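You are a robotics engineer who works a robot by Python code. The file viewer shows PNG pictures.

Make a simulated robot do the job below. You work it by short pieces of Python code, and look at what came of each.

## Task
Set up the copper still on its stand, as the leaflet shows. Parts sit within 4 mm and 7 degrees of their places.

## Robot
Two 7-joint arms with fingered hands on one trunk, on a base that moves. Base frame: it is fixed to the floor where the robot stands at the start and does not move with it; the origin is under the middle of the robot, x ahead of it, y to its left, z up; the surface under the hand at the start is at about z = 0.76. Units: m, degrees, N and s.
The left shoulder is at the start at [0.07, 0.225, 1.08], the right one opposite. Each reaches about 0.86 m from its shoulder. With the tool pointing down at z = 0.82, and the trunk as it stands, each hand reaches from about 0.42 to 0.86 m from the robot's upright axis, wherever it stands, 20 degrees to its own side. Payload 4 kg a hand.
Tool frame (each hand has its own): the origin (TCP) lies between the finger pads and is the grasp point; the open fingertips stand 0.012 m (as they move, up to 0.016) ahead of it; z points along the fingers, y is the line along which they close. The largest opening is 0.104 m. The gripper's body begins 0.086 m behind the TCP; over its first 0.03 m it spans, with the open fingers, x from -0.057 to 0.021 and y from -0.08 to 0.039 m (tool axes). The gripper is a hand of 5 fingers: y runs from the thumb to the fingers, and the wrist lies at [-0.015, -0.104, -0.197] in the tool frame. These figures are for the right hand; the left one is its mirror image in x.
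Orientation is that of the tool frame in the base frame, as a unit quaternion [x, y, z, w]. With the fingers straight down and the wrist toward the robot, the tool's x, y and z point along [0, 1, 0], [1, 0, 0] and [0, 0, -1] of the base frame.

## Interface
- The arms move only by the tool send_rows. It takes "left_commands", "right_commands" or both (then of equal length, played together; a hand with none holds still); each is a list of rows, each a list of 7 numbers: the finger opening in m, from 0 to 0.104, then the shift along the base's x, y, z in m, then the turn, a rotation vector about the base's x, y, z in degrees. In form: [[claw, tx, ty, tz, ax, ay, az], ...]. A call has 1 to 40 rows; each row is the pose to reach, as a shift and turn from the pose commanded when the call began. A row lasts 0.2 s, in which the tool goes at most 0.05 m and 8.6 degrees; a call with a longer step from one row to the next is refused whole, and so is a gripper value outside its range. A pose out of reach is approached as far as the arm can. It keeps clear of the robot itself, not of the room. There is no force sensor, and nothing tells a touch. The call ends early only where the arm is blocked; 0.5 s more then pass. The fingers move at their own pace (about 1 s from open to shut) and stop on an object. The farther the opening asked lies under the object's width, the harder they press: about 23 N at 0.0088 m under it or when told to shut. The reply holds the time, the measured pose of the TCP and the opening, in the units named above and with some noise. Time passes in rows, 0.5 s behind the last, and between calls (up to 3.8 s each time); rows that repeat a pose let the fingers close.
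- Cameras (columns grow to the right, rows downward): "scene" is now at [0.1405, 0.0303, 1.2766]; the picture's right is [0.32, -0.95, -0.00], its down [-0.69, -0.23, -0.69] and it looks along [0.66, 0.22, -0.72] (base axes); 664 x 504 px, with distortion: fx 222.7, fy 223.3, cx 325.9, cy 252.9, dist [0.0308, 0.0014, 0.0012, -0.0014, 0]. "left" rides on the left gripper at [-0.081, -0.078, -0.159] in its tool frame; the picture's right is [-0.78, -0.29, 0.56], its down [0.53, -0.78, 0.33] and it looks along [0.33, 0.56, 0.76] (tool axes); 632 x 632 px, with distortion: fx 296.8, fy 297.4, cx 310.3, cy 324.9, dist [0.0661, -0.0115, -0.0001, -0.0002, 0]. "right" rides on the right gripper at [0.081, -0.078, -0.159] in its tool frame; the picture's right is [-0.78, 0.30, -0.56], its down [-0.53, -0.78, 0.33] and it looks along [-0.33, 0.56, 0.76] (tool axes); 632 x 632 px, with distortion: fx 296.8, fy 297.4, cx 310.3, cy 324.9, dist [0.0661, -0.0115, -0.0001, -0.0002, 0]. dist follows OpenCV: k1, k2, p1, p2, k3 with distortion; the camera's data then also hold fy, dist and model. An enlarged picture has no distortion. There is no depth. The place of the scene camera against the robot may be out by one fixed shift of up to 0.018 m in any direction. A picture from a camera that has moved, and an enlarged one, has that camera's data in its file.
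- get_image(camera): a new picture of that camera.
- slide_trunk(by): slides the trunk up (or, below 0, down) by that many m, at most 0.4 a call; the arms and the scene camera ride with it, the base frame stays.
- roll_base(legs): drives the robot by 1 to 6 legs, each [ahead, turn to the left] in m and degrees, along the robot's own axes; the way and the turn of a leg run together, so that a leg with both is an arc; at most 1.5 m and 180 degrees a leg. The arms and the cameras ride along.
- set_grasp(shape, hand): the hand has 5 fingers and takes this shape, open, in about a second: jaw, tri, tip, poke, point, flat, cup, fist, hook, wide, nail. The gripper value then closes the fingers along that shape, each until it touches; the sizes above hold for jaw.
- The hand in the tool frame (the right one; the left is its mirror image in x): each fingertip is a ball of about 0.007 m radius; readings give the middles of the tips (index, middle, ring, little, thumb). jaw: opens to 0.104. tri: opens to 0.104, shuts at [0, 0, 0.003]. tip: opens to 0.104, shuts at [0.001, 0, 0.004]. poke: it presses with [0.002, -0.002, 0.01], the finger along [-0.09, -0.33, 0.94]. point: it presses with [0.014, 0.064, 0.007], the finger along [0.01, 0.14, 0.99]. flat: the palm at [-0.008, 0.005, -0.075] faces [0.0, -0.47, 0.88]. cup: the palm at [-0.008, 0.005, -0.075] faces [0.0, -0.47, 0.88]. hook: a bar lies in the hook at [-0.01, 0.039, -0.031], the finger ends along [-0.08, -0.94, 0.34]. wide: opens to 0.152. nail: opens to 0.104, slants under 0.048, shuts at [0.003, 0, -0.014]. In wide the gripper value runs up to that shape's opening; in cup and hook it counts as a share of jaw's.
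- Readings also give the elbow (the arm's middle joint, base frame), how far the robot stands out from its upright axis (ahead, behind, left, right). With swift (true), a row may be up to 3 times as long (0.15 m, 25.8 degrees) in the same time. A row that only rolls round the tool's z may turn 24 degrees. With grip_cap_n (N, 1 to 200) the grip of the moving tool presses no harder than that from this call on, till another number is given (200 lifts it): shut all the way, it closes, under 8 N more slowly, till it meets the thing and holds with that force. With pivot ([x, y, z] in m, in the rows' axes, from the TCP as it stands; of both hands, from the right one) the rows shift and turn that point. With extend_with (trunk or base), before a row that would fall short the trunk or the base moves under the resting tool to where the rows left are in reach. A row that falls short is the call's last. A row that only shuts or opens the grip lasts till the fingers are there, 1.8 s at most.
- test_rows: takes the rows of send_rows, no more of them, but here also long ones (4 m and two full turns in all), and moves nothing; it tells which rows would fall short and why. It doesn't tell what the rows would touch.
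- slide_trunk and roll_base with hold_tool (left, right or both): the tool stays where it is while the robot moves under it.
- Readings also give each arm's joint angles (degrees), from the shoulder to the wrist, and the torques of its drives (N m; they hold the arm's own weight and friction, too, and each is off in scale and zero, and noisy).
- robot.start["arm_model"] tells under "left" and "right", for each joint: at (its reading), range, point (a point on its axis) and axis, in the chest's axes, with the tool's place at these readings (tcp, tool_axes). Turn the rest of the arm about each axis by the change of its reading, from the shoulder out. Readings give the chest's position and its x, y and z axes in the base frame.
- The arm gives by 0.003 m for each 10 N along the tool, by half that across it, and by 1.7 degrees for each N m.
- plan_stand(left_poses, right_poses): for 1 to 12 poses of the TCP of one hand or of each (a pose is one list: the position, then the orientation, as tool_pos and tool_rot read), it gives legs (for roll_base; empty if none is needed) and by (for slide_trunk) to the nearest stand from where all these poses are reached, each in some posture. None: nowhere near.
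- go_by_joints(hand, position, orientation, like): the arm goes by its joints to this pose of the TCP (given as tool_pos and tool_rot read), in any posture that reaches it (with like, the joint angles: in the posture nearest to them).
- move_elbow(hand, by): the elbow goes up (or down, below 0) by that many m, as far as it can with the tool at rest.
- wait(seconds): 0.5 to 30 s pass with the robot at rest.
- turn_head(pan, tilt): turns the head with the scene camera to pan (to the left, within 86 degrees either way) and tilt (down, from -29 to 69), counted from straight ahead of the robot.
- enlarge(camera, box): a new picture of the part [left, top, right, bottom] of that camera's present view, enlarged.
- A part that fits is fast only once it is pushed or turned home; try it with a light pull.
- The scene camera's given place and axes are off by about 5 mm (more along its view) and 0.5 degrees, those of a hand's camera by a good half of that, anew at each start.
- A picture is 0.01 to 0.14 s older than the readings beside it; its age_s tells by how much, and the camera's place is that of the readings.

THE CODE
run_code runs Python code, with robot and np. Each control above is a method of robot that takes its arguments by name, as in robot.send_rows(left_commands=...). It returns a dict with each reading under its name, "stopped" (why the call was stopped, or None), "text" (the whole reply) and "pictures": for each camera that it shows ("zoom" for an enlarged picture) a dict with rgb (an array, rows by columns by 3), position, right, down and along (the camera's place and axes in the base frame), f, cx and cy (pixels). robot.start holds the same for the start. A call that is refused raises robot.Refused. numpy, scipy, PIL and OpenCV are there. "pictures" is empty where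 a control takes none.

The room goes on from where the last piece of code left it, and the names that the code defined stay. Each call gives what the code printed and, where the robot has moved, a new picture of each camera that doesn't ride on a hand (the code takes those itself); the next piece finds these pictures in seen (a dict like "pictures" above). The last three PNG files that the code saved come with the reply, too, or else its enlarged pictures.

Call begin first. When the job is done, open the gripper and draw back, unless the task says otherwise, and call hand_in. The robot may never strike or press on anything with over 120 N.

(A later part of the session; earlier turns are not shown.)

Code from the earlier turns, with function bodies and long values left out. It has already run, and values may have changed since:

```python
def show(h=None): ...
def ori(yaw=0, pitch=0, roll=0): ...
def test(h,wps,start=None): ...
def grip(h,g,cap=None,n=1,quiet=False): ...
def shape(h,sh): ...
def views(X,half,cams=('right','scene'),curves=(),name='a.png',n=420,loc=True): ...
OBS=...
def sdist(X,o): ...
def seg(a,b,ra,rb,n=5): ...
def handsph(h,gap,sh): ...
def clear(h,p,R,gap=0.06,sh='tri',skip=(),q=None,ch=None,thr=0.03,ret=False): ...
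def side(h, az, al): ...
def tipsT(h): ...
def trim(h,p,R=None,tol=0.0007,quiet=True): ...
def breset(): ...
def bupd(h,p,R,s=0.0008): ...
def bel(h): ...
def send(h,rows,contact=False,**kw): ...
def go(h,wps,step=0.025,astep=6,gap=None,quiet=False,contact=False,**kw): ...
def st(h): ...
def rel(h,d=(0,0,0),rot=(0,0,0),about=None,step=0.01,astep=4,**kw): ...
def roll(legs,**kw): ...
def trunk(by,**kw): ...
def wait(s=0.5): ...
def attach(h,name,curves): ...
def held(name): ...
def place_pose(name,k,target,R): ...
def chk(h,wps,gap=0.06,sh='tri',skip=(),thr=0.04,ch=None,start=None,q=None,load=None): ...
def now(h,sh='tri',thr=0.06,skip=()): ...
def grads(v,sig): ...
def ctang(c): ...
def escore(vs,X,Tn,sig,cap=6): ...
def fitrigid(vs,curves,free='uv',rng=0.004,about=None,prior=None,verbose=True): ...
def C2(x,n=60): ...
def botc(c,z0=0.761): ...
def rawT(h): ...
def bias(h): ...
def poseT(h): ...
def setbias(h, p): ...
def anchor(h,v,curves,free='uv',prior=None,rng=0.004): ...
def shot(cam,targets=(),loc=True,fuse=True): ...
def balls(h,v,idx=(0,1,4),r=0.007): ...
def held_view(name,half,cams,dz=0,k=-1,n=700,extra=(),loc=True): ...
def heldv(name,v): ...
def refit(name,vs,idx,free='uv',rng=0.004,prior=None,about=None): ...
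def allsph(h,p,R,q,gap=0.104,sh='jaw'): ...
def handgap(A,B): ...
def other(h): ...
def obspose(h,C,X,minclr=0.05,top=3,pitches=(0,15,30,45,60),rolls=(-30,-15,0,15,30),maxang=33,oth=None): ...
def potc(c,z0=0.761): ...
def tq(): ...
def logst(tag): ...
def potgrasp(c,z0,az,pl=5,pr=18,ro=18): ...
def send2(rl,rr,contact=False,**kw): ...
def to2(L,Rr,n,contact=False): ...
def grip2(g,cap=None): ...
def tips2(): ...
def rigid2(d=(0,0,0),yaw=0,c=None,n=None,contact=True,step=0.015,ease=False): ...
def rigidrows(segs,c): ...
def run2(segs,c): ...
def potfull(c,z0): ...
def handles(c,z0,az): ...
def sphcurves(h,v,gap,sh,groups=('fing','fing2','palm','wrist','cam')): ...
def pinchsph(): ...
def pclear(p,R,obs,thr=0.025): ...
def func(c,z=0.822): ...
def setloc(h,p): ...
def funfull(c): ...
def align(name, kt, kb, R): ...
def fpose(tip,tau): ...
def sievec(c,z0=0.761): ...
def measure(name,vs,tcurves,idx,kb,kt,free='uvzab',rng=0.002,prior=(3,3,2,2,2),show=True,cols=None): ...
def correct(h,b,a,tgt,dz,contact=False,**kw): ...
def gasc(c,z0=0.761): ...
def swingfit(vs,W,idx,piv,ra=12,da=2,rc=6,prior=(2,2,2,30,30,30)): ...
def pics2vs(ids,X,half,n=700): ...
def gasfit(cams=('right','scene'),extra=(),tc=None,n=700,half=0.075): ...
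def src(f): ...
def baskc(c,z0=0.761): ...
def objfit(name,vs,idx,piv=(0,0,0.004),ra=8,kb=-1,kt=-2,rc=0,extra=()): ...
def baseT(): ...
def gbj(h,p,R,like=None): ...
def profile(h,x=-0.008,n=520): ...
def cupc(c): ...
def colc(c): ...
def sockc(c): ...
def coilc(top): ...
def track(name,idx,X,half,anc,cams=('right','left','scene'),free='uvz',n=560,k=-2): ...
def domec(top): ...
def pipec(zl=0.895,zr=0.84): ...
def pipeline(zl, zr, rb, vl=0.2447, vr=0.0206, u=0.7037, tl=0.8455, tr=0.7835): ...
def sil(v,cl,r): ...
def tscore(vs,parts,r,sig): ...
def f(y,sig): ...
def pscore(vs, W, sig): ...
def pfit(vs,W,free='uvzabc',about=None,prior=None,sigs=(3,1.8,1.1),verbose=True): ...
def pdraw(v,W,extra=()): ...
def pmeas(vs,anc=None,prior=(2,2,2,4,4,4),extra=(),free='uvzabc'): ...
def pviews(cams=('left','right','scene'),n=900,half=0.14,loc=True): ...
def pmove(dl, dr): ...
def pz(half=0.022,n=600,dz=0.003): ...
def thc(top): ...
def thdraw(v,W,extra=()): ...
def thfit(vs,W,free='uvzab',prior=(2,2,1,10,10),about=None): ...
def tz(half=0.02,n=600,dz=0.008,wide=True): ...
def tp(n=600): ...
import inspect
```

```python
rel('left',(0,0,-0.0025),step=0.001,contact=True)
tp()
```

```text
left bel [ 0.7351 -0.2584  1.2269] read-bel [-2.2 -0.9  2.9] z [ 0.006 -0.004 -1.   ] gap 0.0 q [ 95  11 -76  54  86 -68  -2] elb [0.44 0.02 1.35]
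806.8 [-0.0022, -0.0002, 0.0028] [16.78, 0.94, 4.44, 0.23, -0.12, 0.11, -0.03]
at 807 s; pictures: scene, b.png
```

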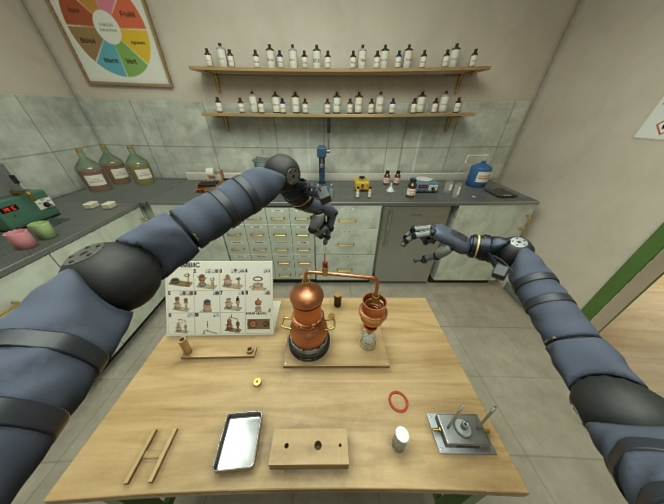

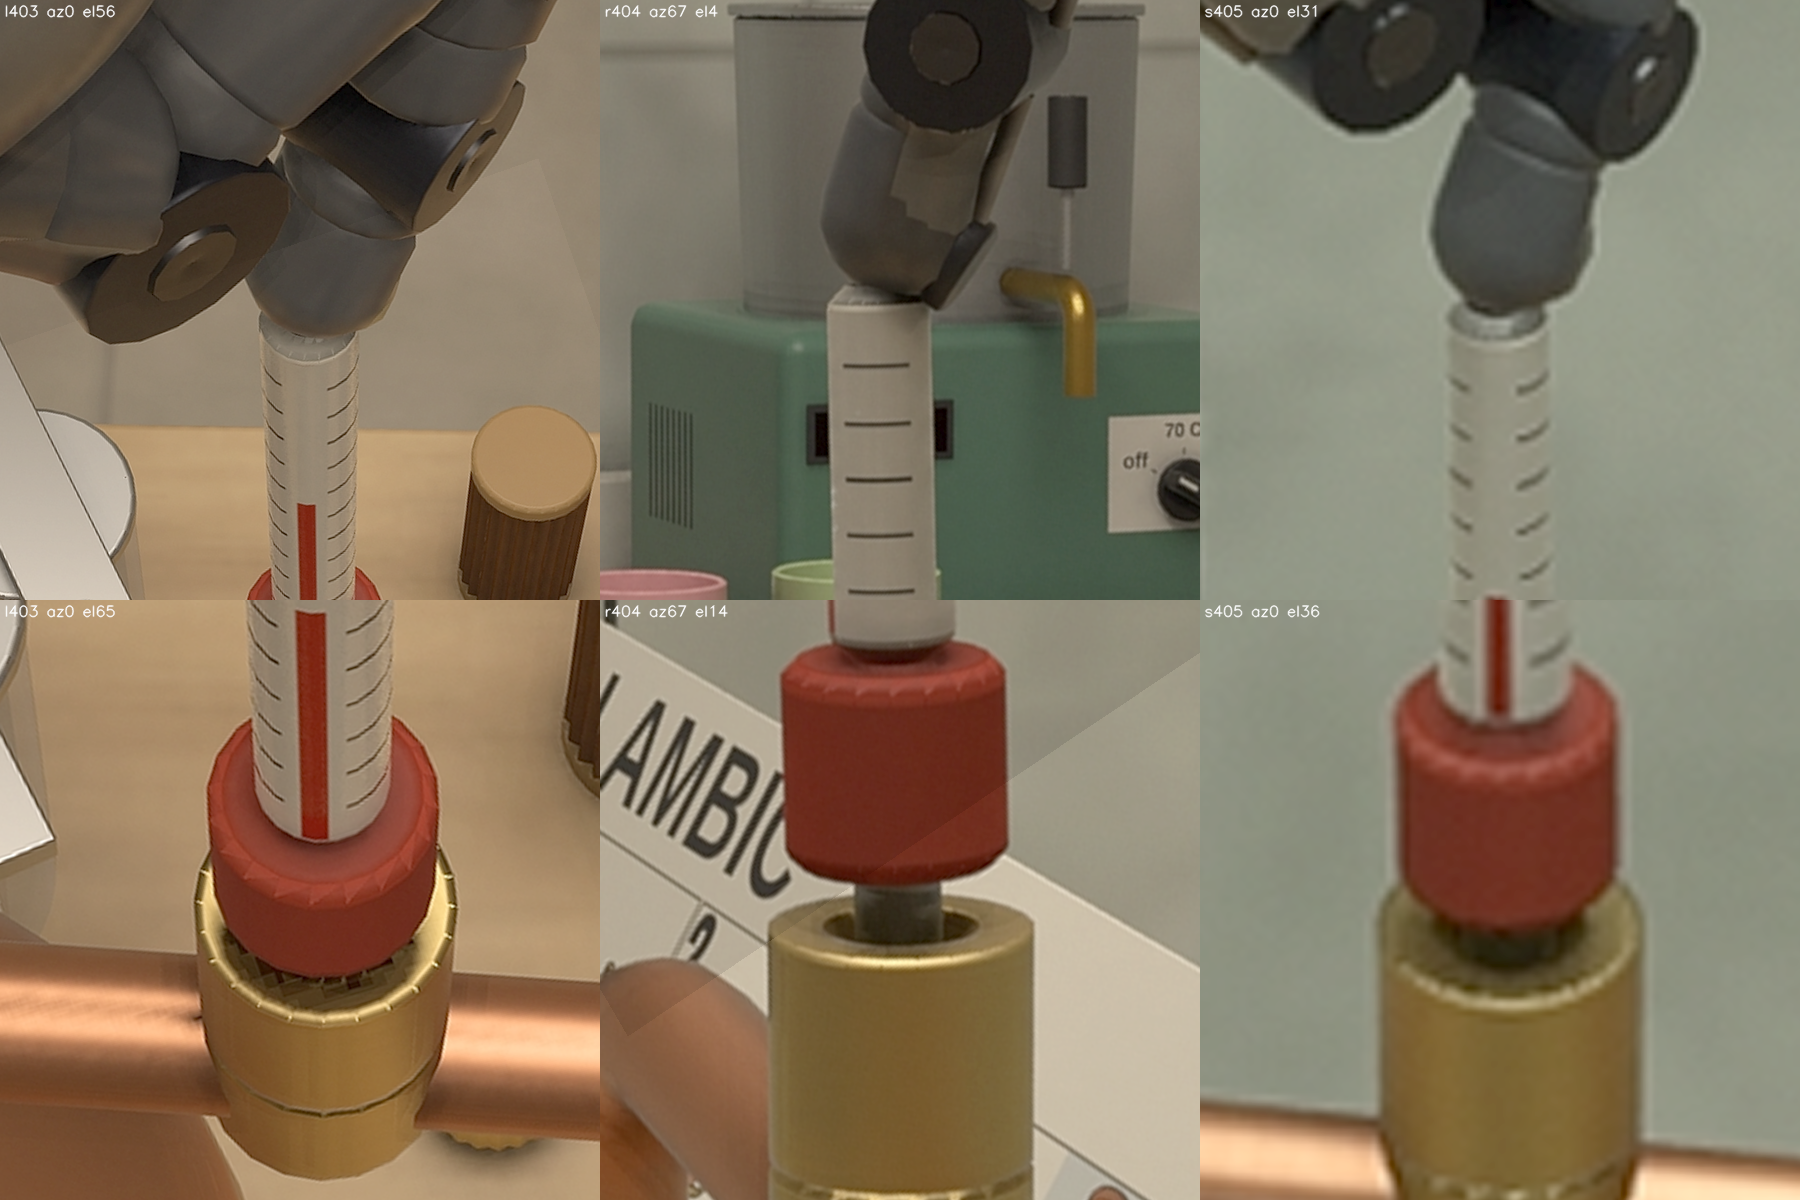

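```python
rel('left',(0.0004,-0.0003,-0.002),step=0.001,contact=True)
tp()
```

```text
left bel [ 0.7354 -0.2588  1.2252] read-bel [-0.   1.3  0.7] z [ 0.007 -0.005 -1.   ] gap 0.0 q [ 95  11 -76  54  86 -67  -2] elb [0.44 0.02 1.35]
807.7 [-0.0019, -0.0014, 0.0032] [16.88, 0.5, 4.27, 0.37, -0.1, 0.2, 0.0]
at 808 s; pictures: scene, b.png
```

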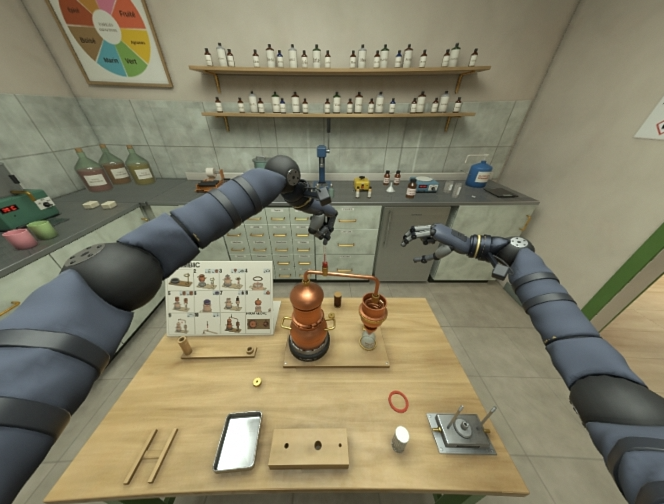

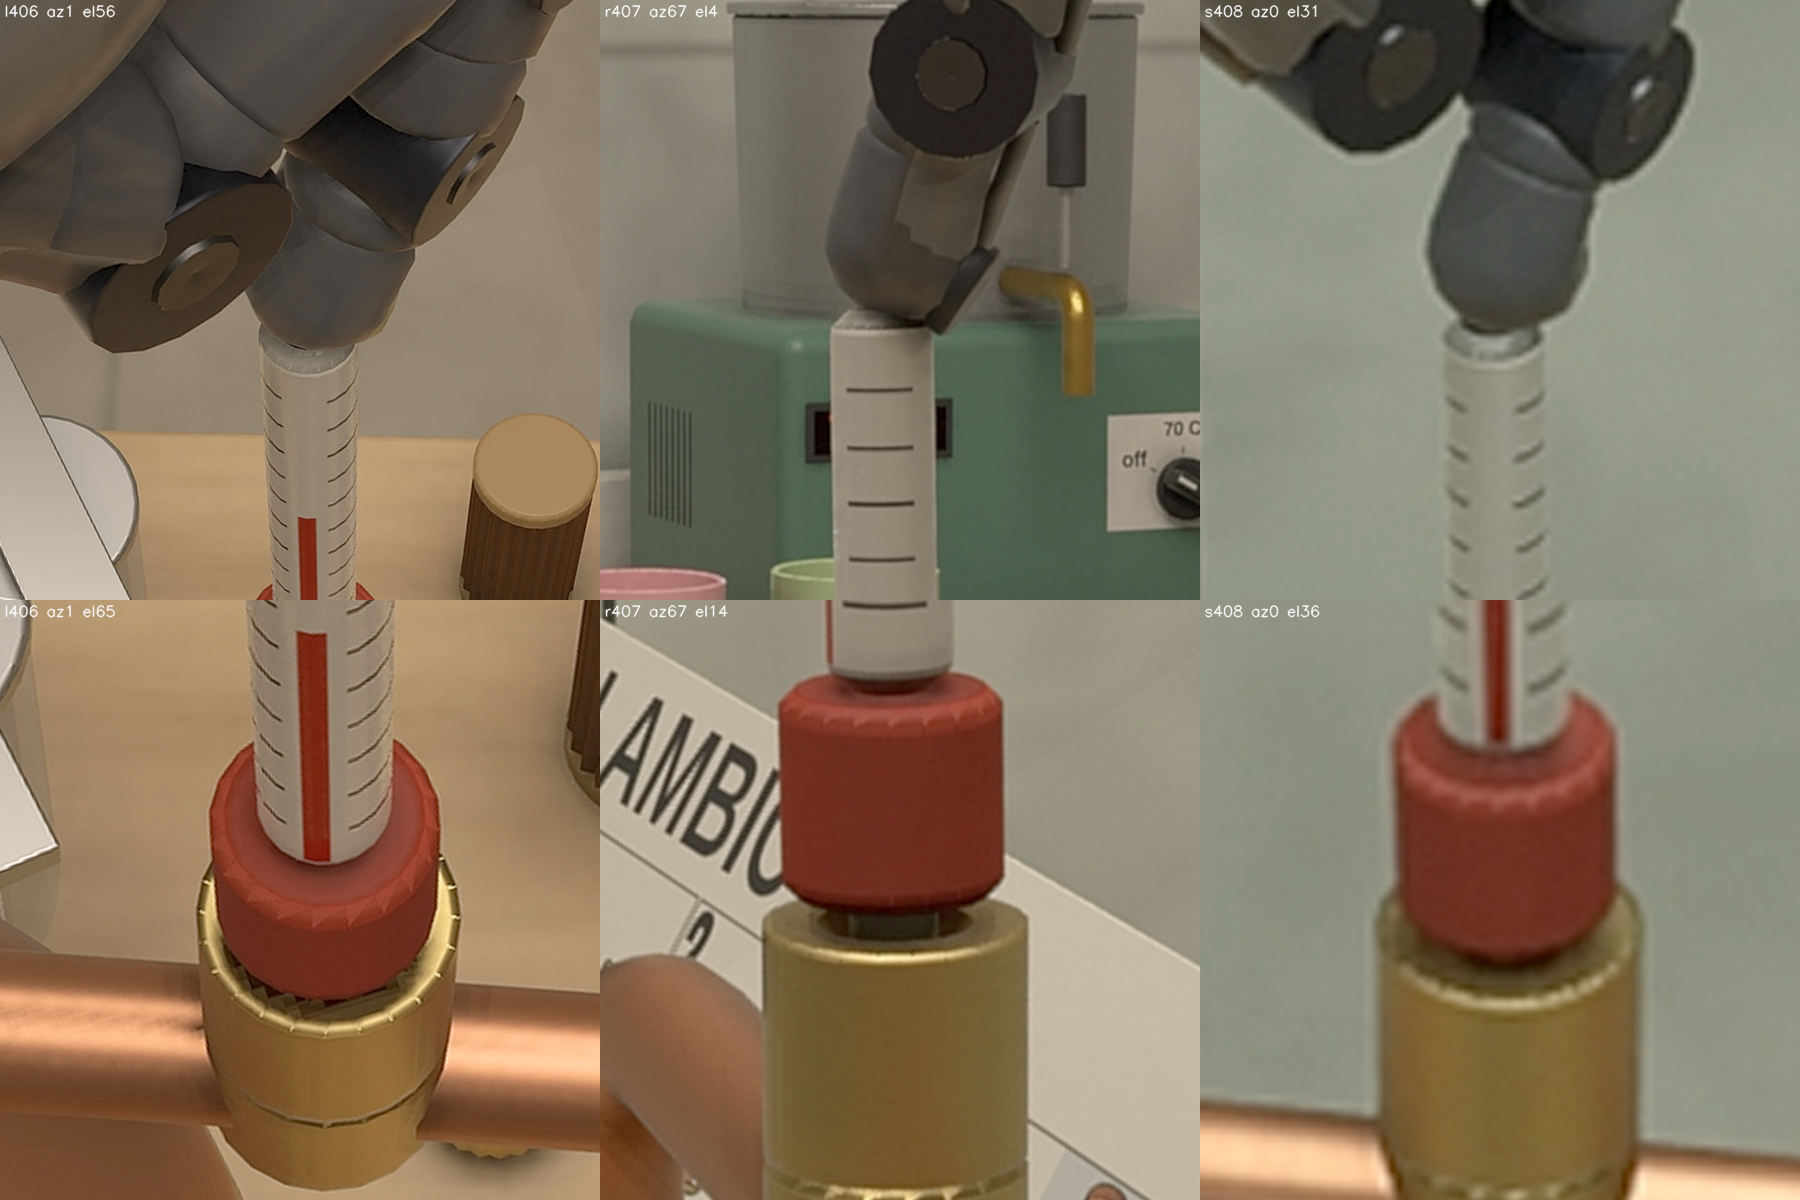

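```python
rel('left',(0.0003,-0.0004,-0.0025),step=0.001,contact=True)
tp()
```

```text
left bel [ 0.7356 -0.2592  1.2227] read-bel [-1.2 -0.1  2.2] z [ 0.007 -0.005 -1.   ] gap 0.0 q [ 95  11 -76  54  86 -67  -2] elb [0.44 0.02 1.35]
808.7 [-0.0031, -0.0007, 0.0015] [17.68, 0.74, 4.73, 0.27, -0.17, 0.22, -0.02]
at 809 s; pictures: scene, b.png
```

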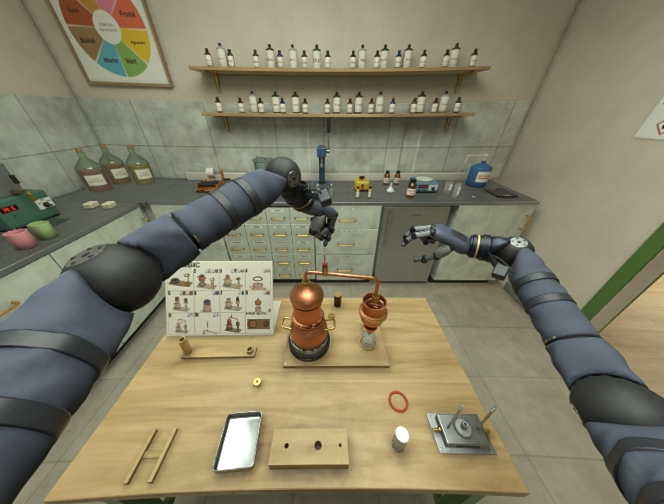

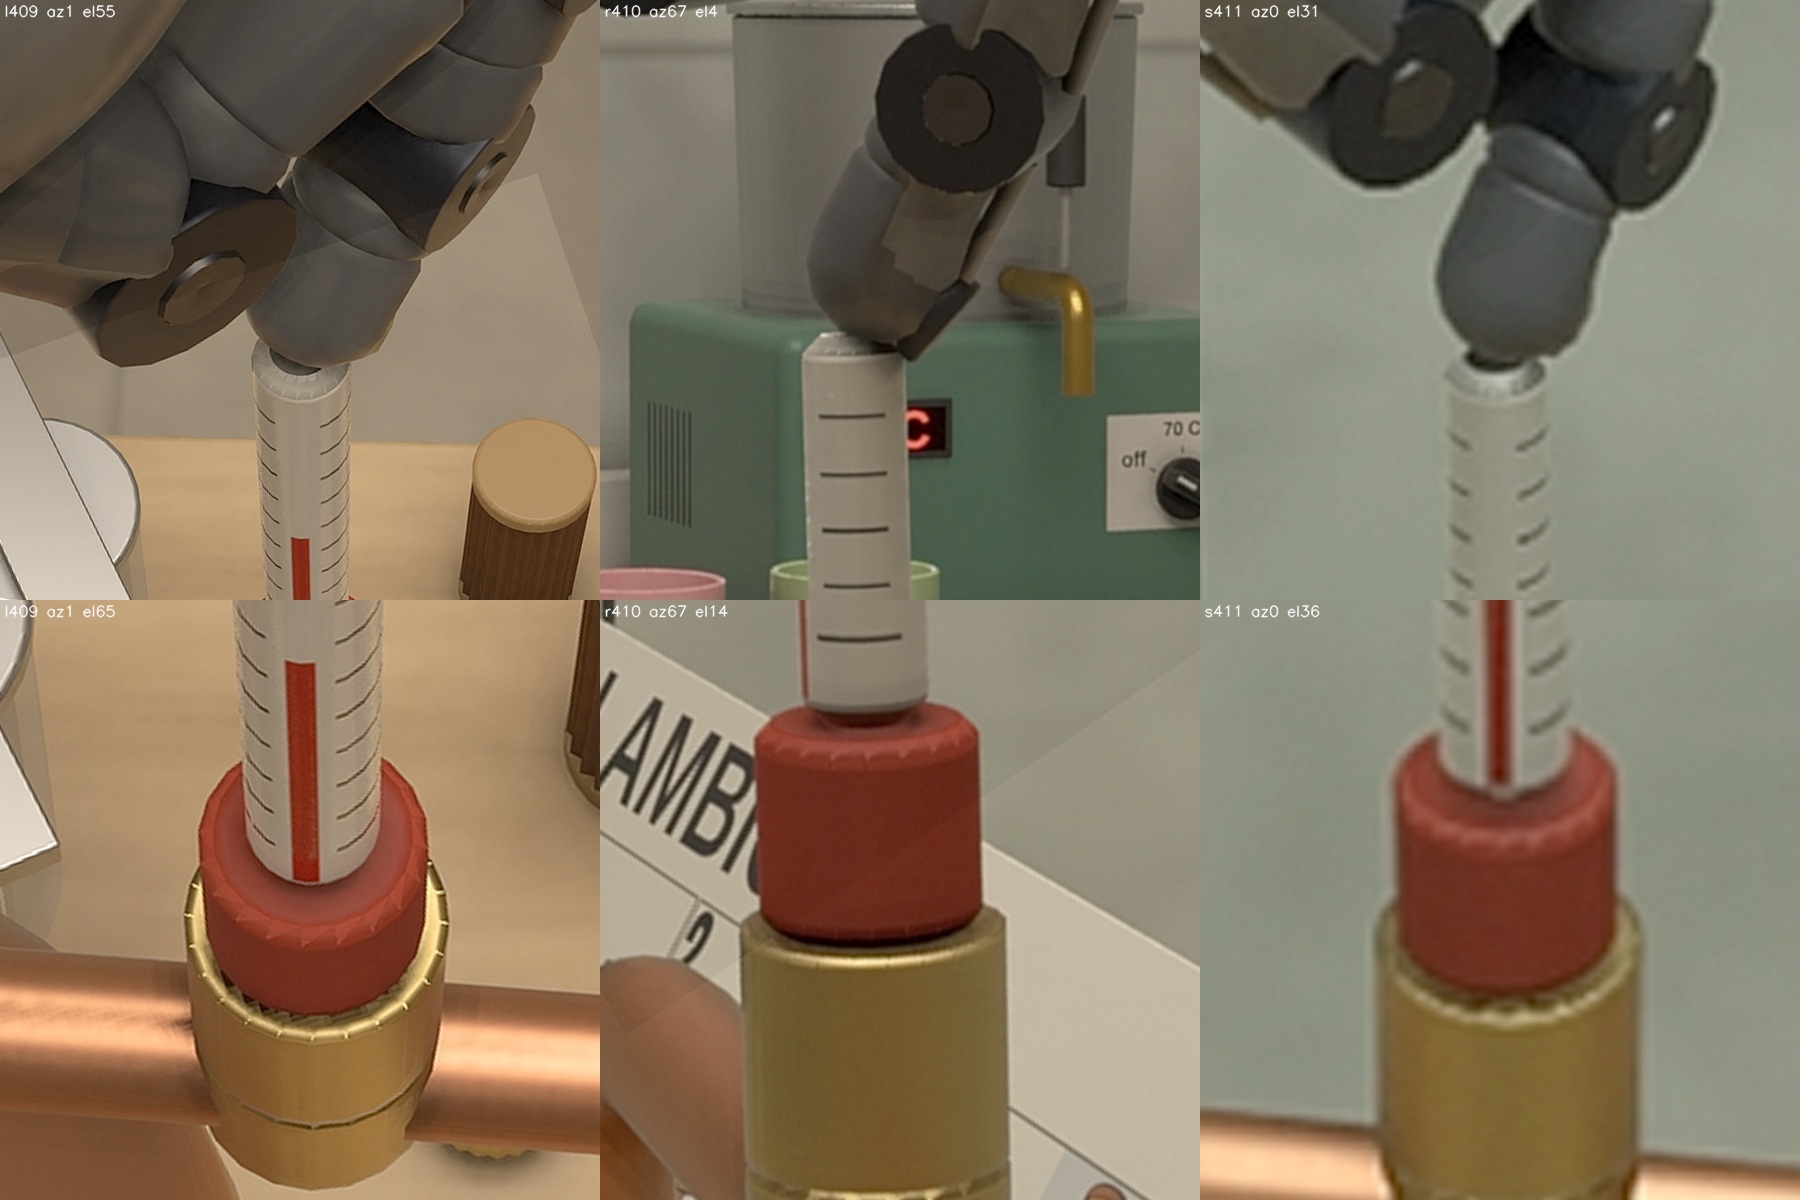

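```python
rel('left',(0.0025,-0.0005,-0.001),step=0.001,contact=True)
tp()
```

```text
left bel [ 0.7379 -0.2597  1.2219] read-bel [-2.2 -1.8  0.4] z [ 0.006 -0.005 -1.   ] gap 0.0 q [ 94  10 -76  53  86 -67  -2] elb [0.44 0.01 1.34]
809.9 [-0.0044, -0.0086, -0.0006] [19.09, 0.7, 5.33, -0.02, -0.1, 0.13, -0.1]
at 810 s; pictures: scene, b.png
```

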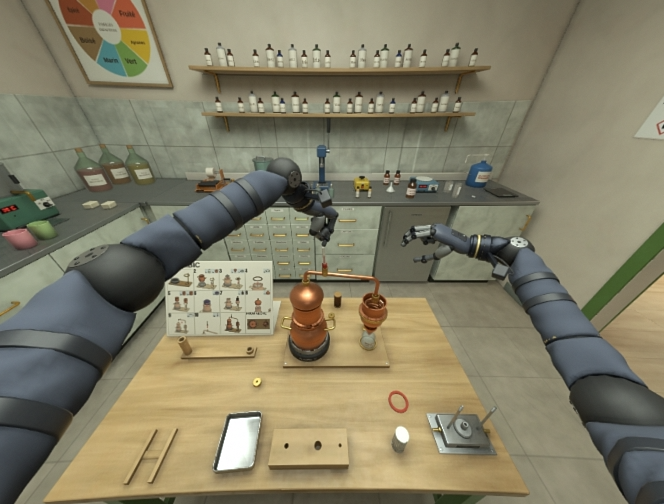

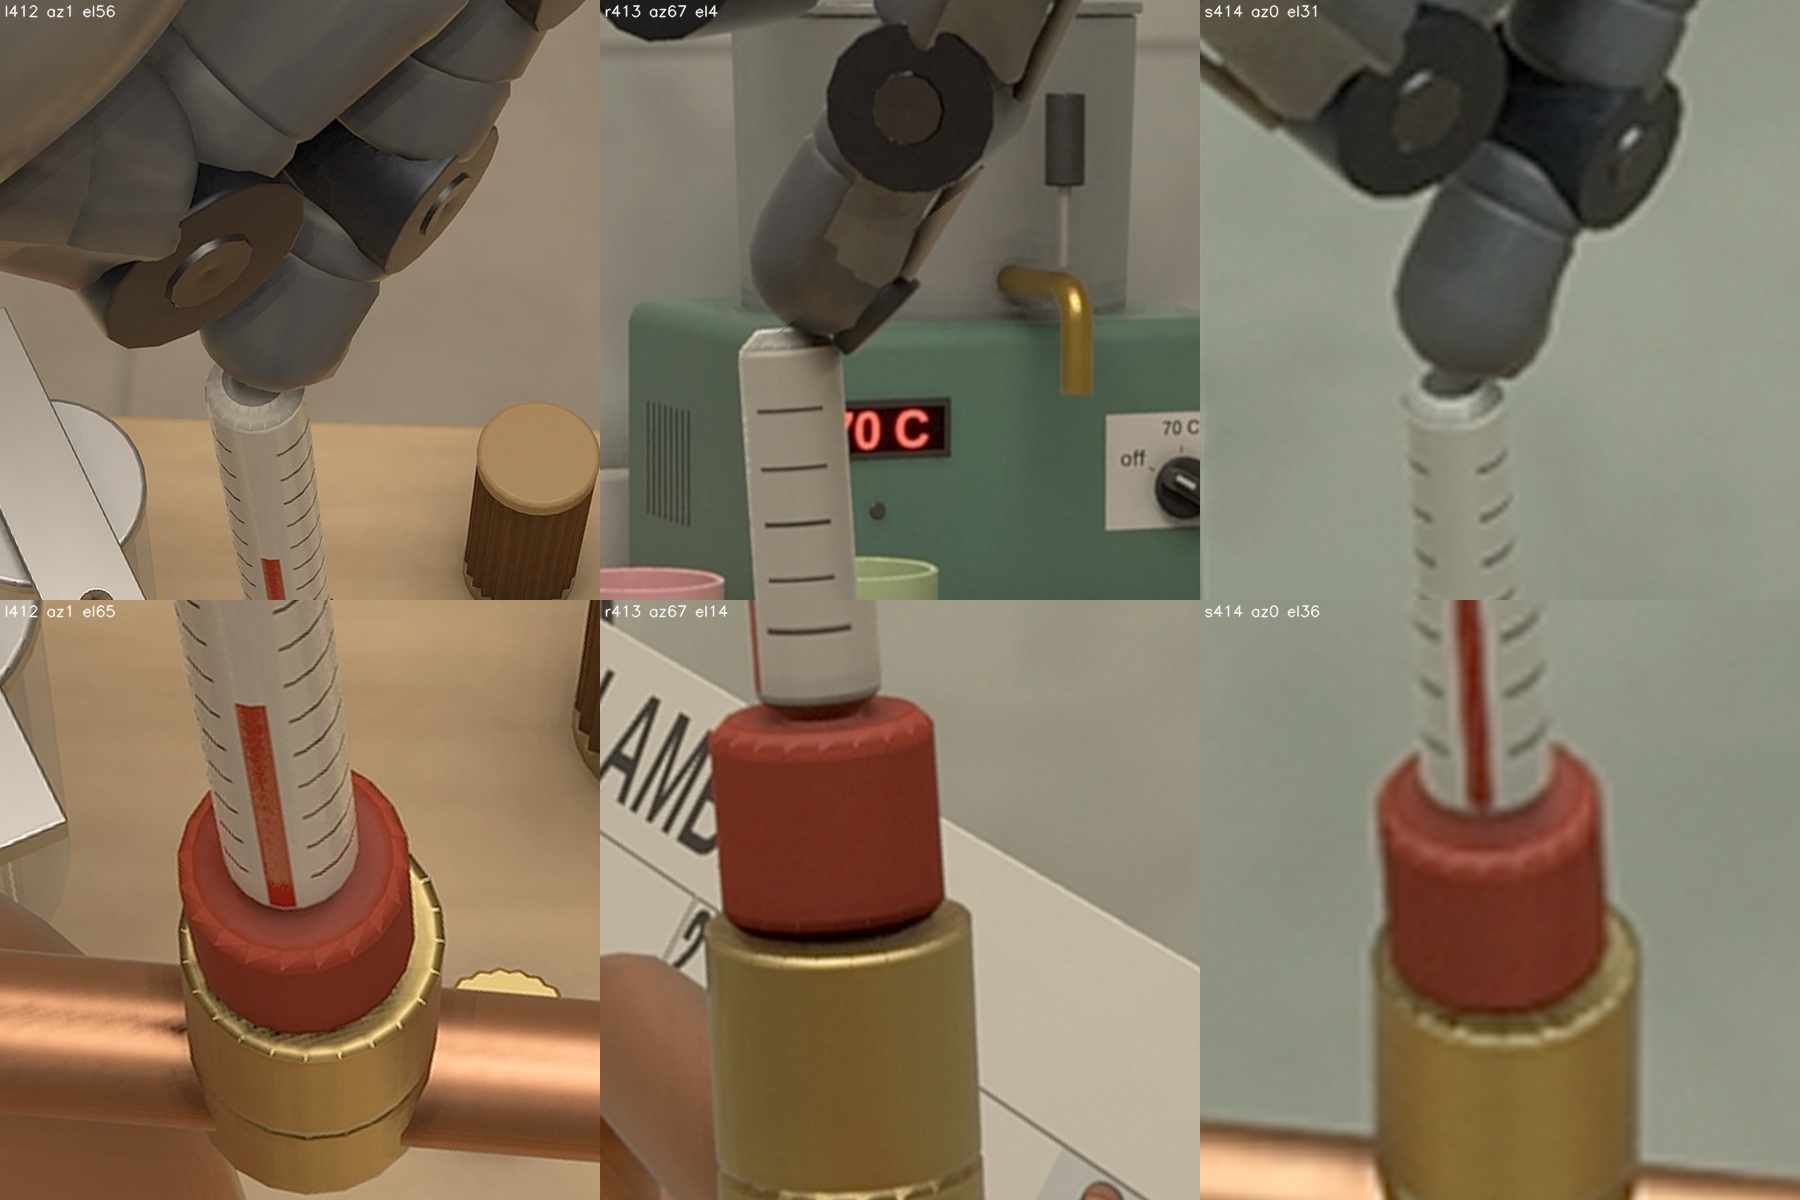

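```python
rel('left',(-0.001,0.0,0.003),step=0.0005,contact=True)
tp()
```

```text
left bel [ 0.7368 -0.2597  1.225 ] read-bel [ 0.5 -0.7 -2.4] z [ 0.007 -0.005 -1.   ] gap 0.0 q [ 95  10 -76  53  86 -67  -2] elb [0.44 0.01 1.34]
811.8 [-0.0028, -0.005, 0.0003] [19.33, 0.34, 5.88, -0.04, 0.11, 0.38, -0.03]
at 812 s; pictures: scene, b.png
```

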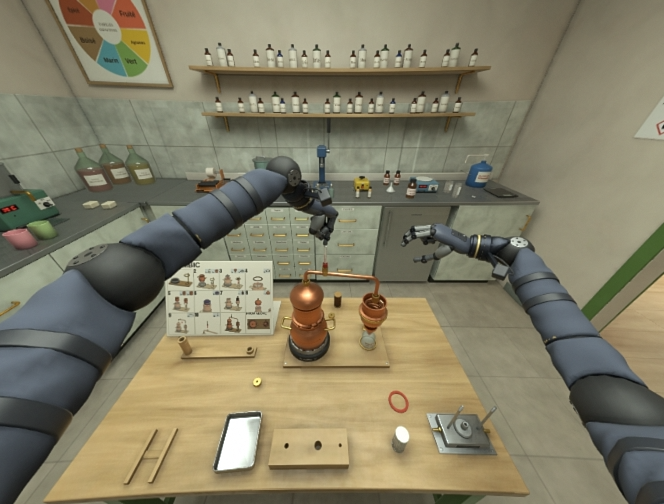

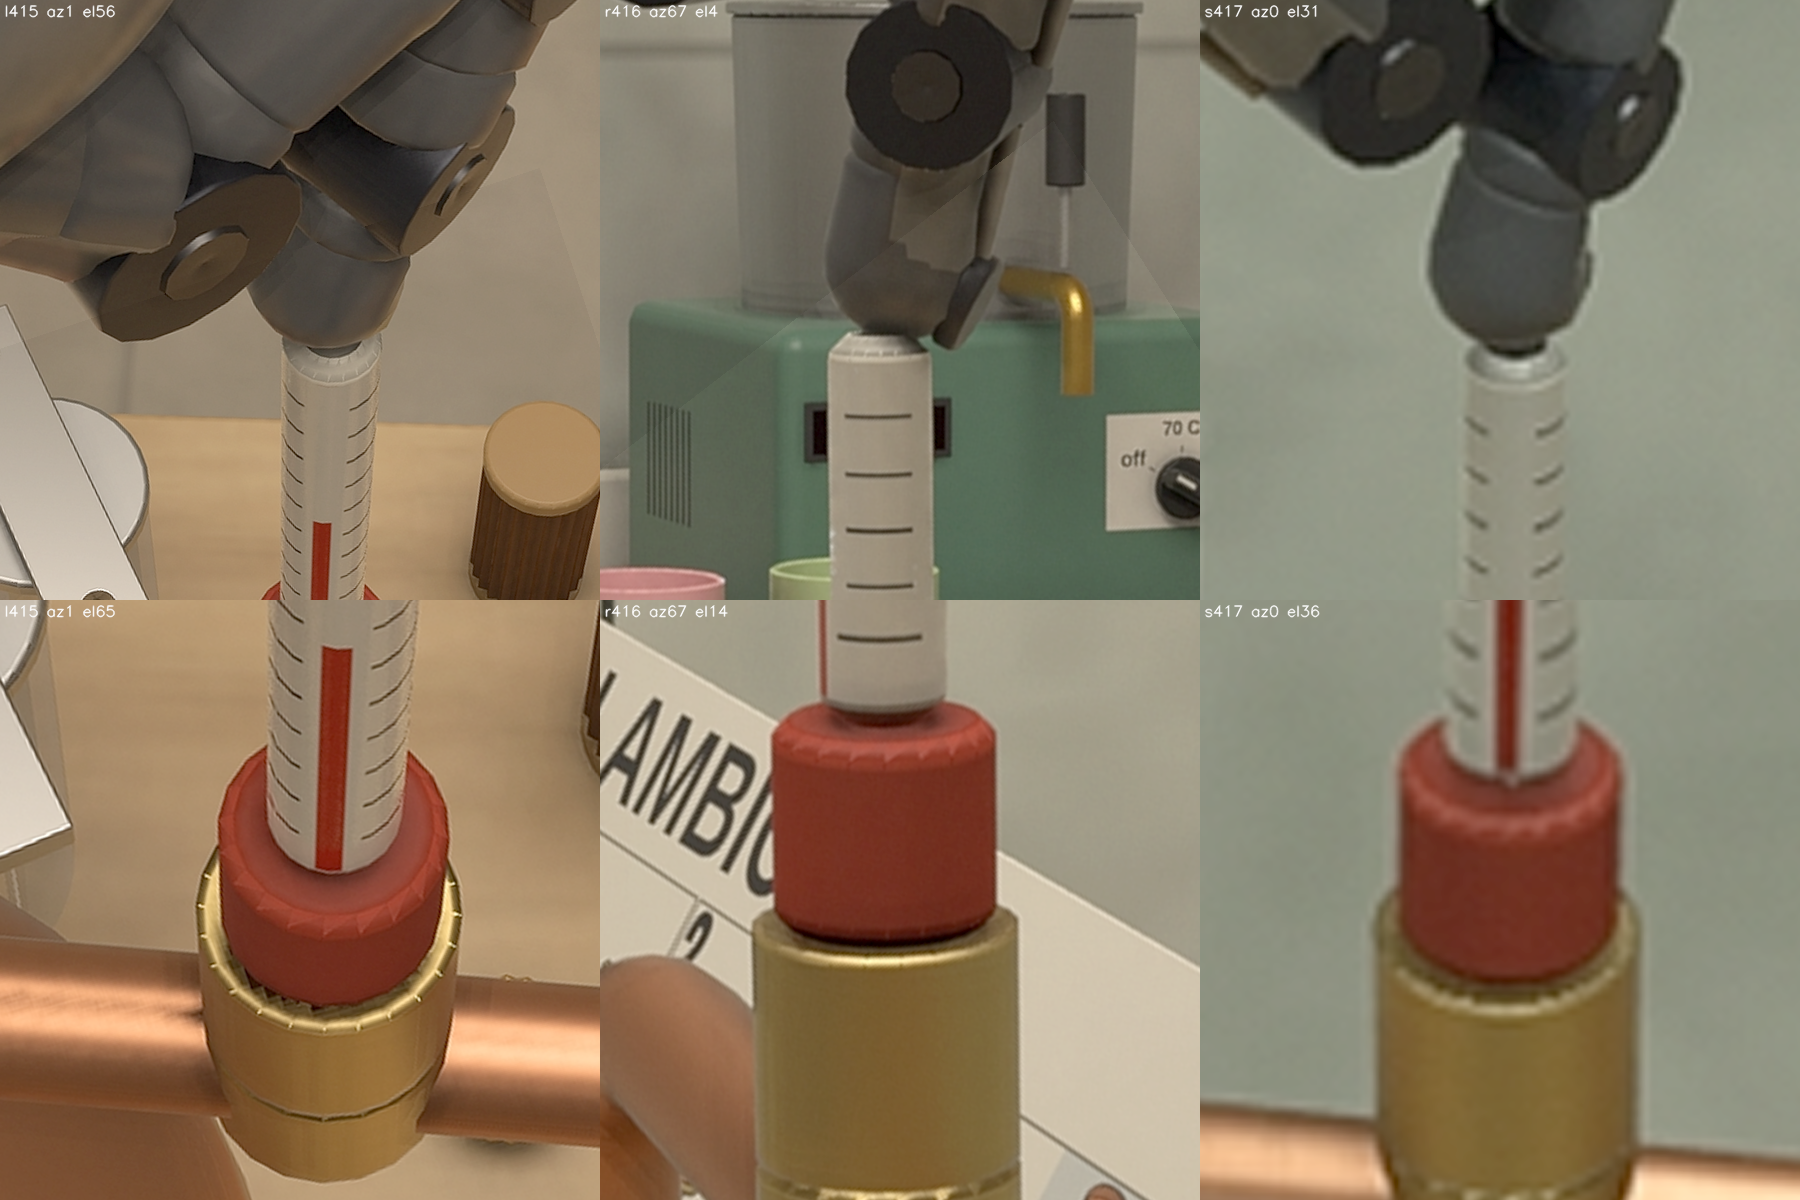

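```python
rel('left',(-0.0015,0.001,0.004),step=0.0006,contact=True)
rel('left',(0,0,0.03),step=0.004,contact=True)
tp()
```

```text
left bel [ 0.7352 -0.2588  1.229 ] read-bel [-0.   0.4 -1.8] z [ 0.006 -0.004 -1.   ] gap 0.0 q [ 95  11 -76  54  86 -68  -2] elb [0.43 0.02 1.35]
left bel [ 0.7352 -0.2588  1.259 ] read-bel [-1.2 -1.5 -2.1] z [ 0.006 -0.004 -1.   ] gap 0.0 q [ 97   9 -74  51  87 -70  -3] elb [0.44 0.01 1.36]
815.9 [-0.0021, 0.0007, 0.0028] [20.04, 0.19, 5.64, 0.44, 0.01, 0.73, -0.03]
at 816 s; pictures: scene, b.png
```

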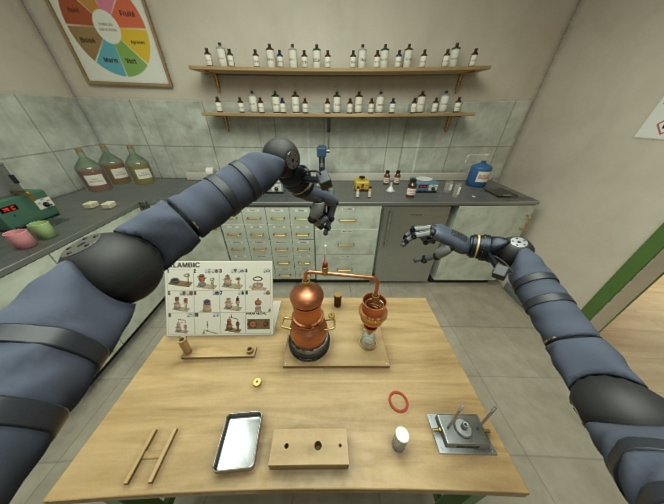

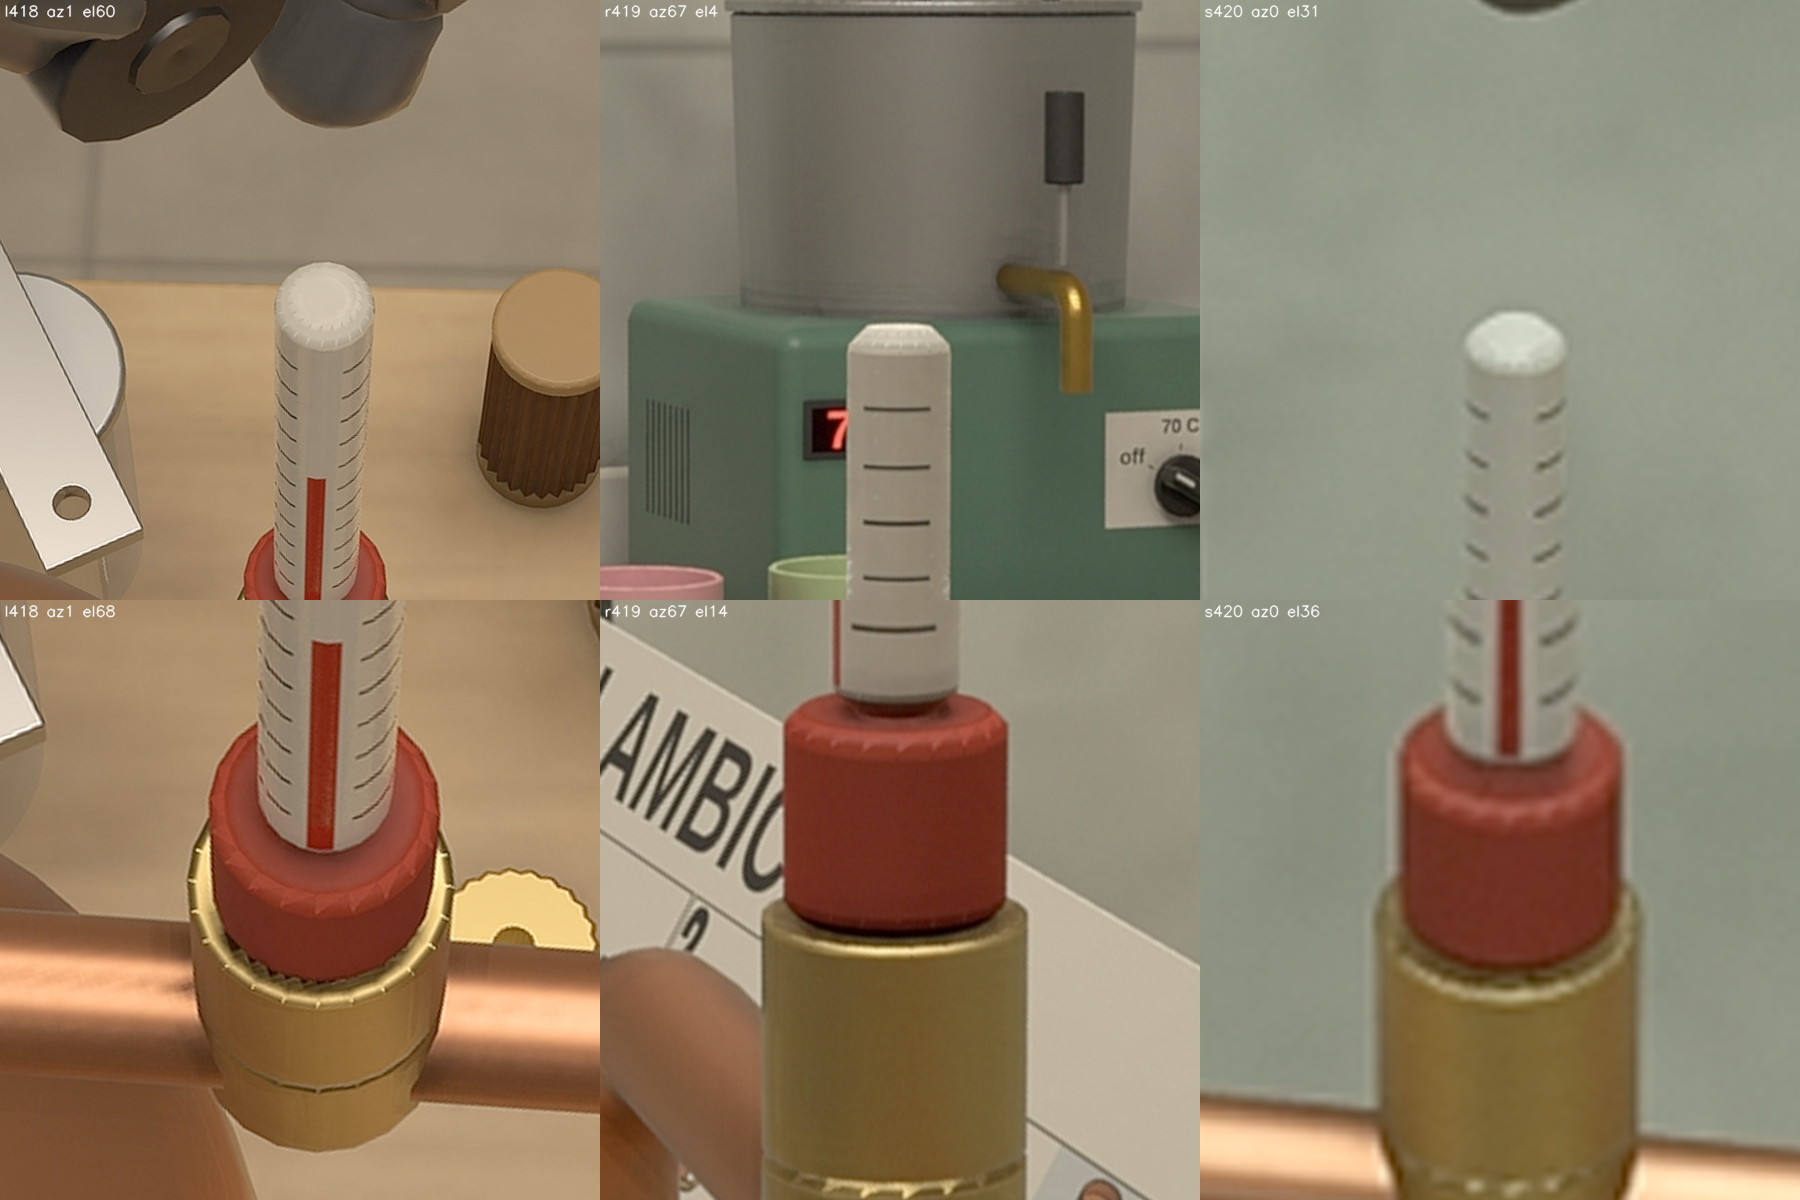

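```python
pz()
p,R=bel('left')
wps=[(p+np.array([0,0,0.02]),R),(np.array([0.60,-0.16,1.28]),ori(-35)),(np.array([0.54,-0.02,1.20]),ori(-15))]
print(test('left',wps))
print(chk('left',wps,0.104,'jaw'))
print(list(OBS.keys()))
```

```text
815.9 [20.04, 0.19, 5.64, 0.44, 0.01, 0.73, -0.03]
every row is in reach
left fingertips at the last pose, as now bent (base frame): [[0.514, 0.17, 1.197], [0.508, 0.181, 1.247], [0.504, 0.196, 1.255], [0.5, 0.209, 1.262], [0.51, 0.166, 1.241]]
rows 13 ik err 0.0000 q [ 95.  66. -79. 122.  75. -74.  43.] []
None
['table', 'board', 'heater', 'ring', 'post', 'pot', 'block', 'tray', 'wfilter', 'fbase', 'rods', 'bfilter', 'glass', 'rest', 'bottle', 'leaf0', 'leaf1', 'leaf2', 'leaf3', 'leaf4', 'poth', 'fun', 'cup', 'col', 'coils', 'dome', 'domes', 'holders', 'pipe', 'tsock']
at 816 s; pictures: scene, b.png
```

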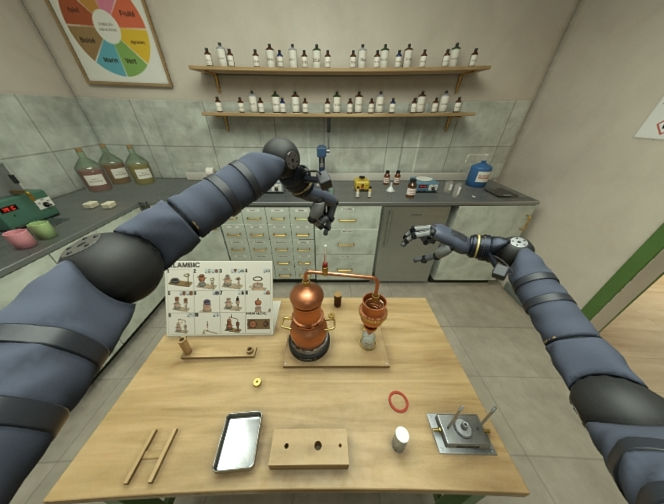

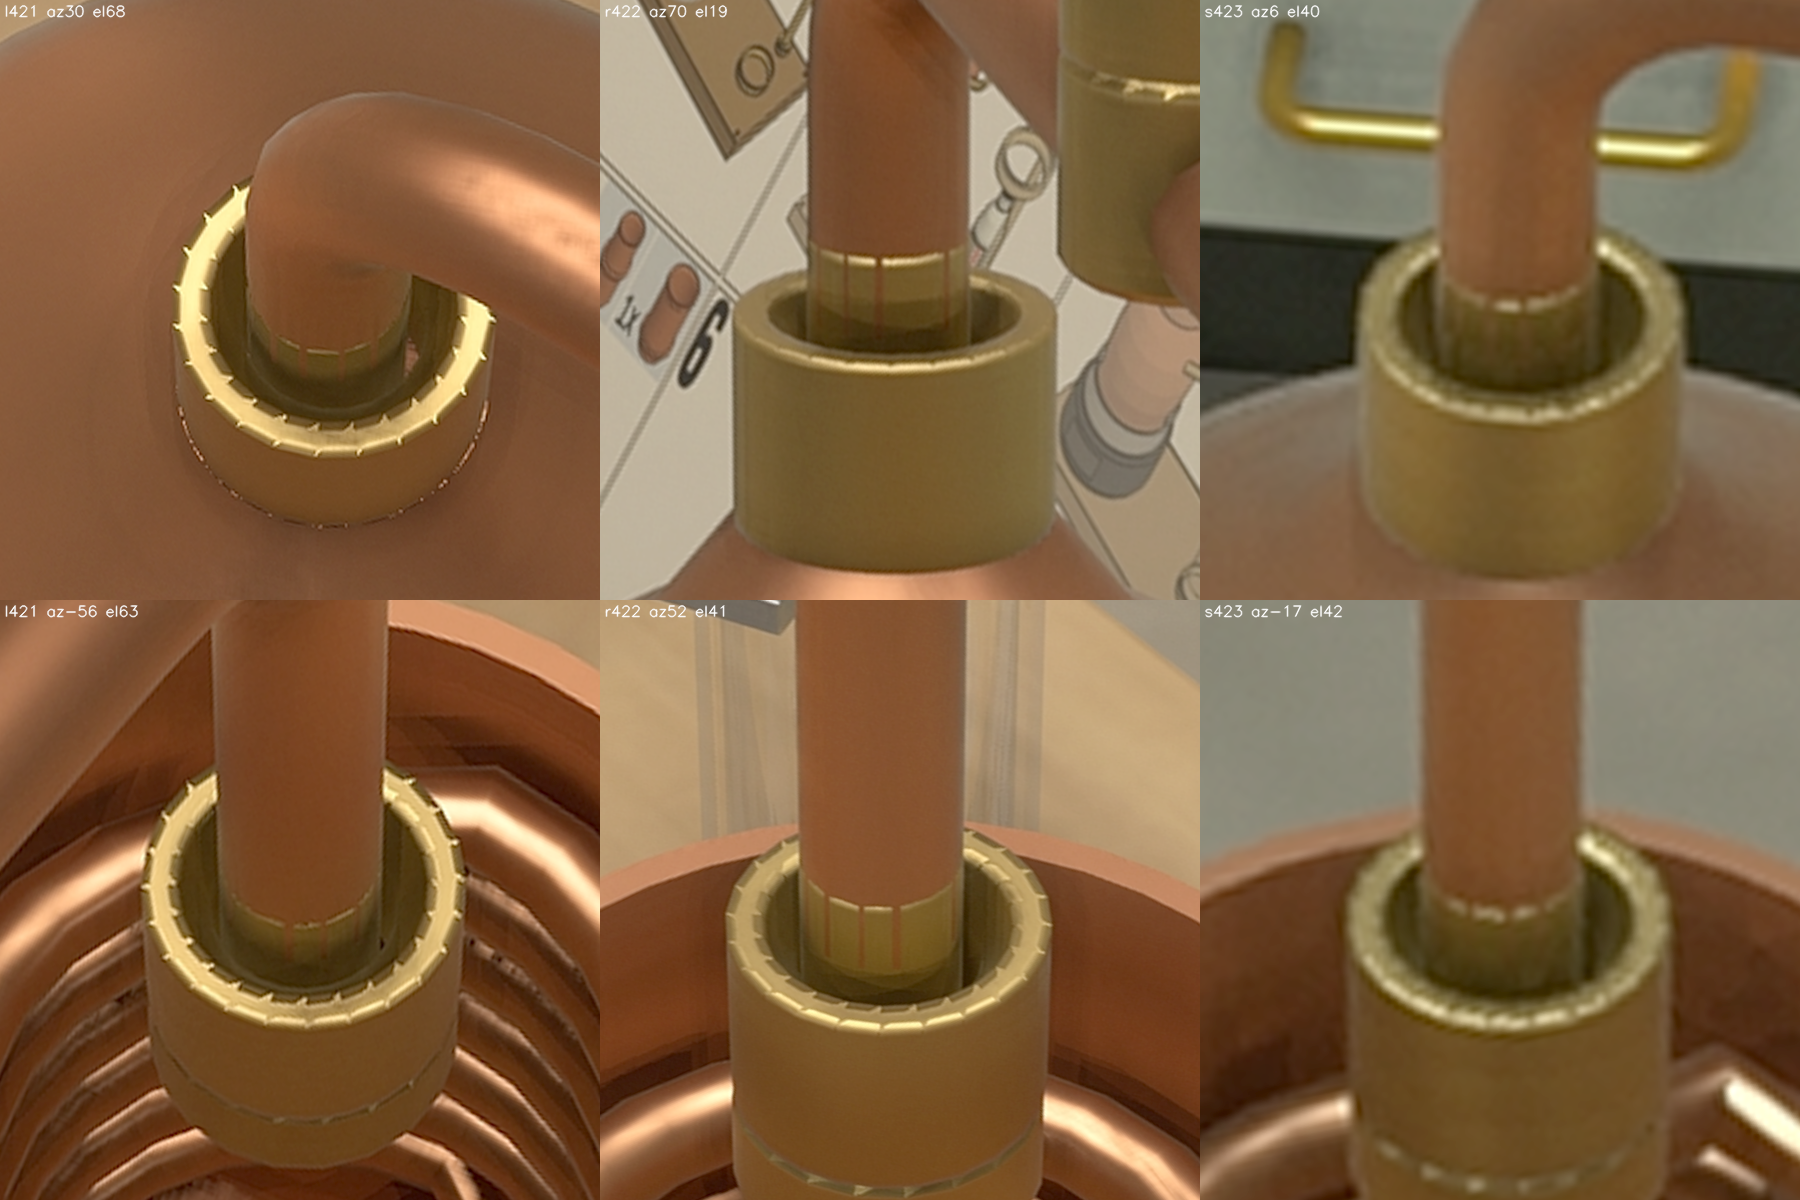

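```python
go('left',wps,step=0.02,astep=4)
shape('left','jaw')
grip('left',0.104,200) if False else None
show()
from PIL import Image
r=robot.enlarge(camera='scene',box=[160,250,285,345])
Image.fromarray(r['pictures']['zoom']['rgb']).resize((1400,1064),Image.LANCZOS).save('a.png')
r=robot.enlarge(camera='scene',box=[265,235,410,380])
Image.fromarray(r['pictures']['zoom']['rgb']).resize((1200,1200),Image.LANCZOS).save('b.png')
```

```text
left bel [ 0.5402 -0.0199  1.1988] read-bel [ 0.1  0.1 -0.7] z [-0.002 -0.002 -1.   ] gap 0.0 q [ 90  66 -75 122  74 -75  42] elb [0.26 0.27 1.32]
left T [ 0.5395 -0.0186  1.1974] z [-0.003 -0.004 -1.   ] y [ 0.964 -0.267 -0.002] gap 0.0946 q [89.8, 65.7, -74.6, 122.0, 73.9, -74.9, 42.2] elb [0.262 0.268 1.325]
right T [ 0.736  -0.5058  1.195 ] z [ 0.349  0.658 -0.667] y [0.316 0.588 0.745] gap 0.0449 q [55.9, 36.6, -23.1, 55.2, 119.5, -68.9, -71.6] elb [ 0.344 -0.665  1.185]
base T [ 0.0407 -0.2527] 0.3 chest z 1.3197 clock 821.3
at 821 s; pictures: scene, a.png, b.png
```

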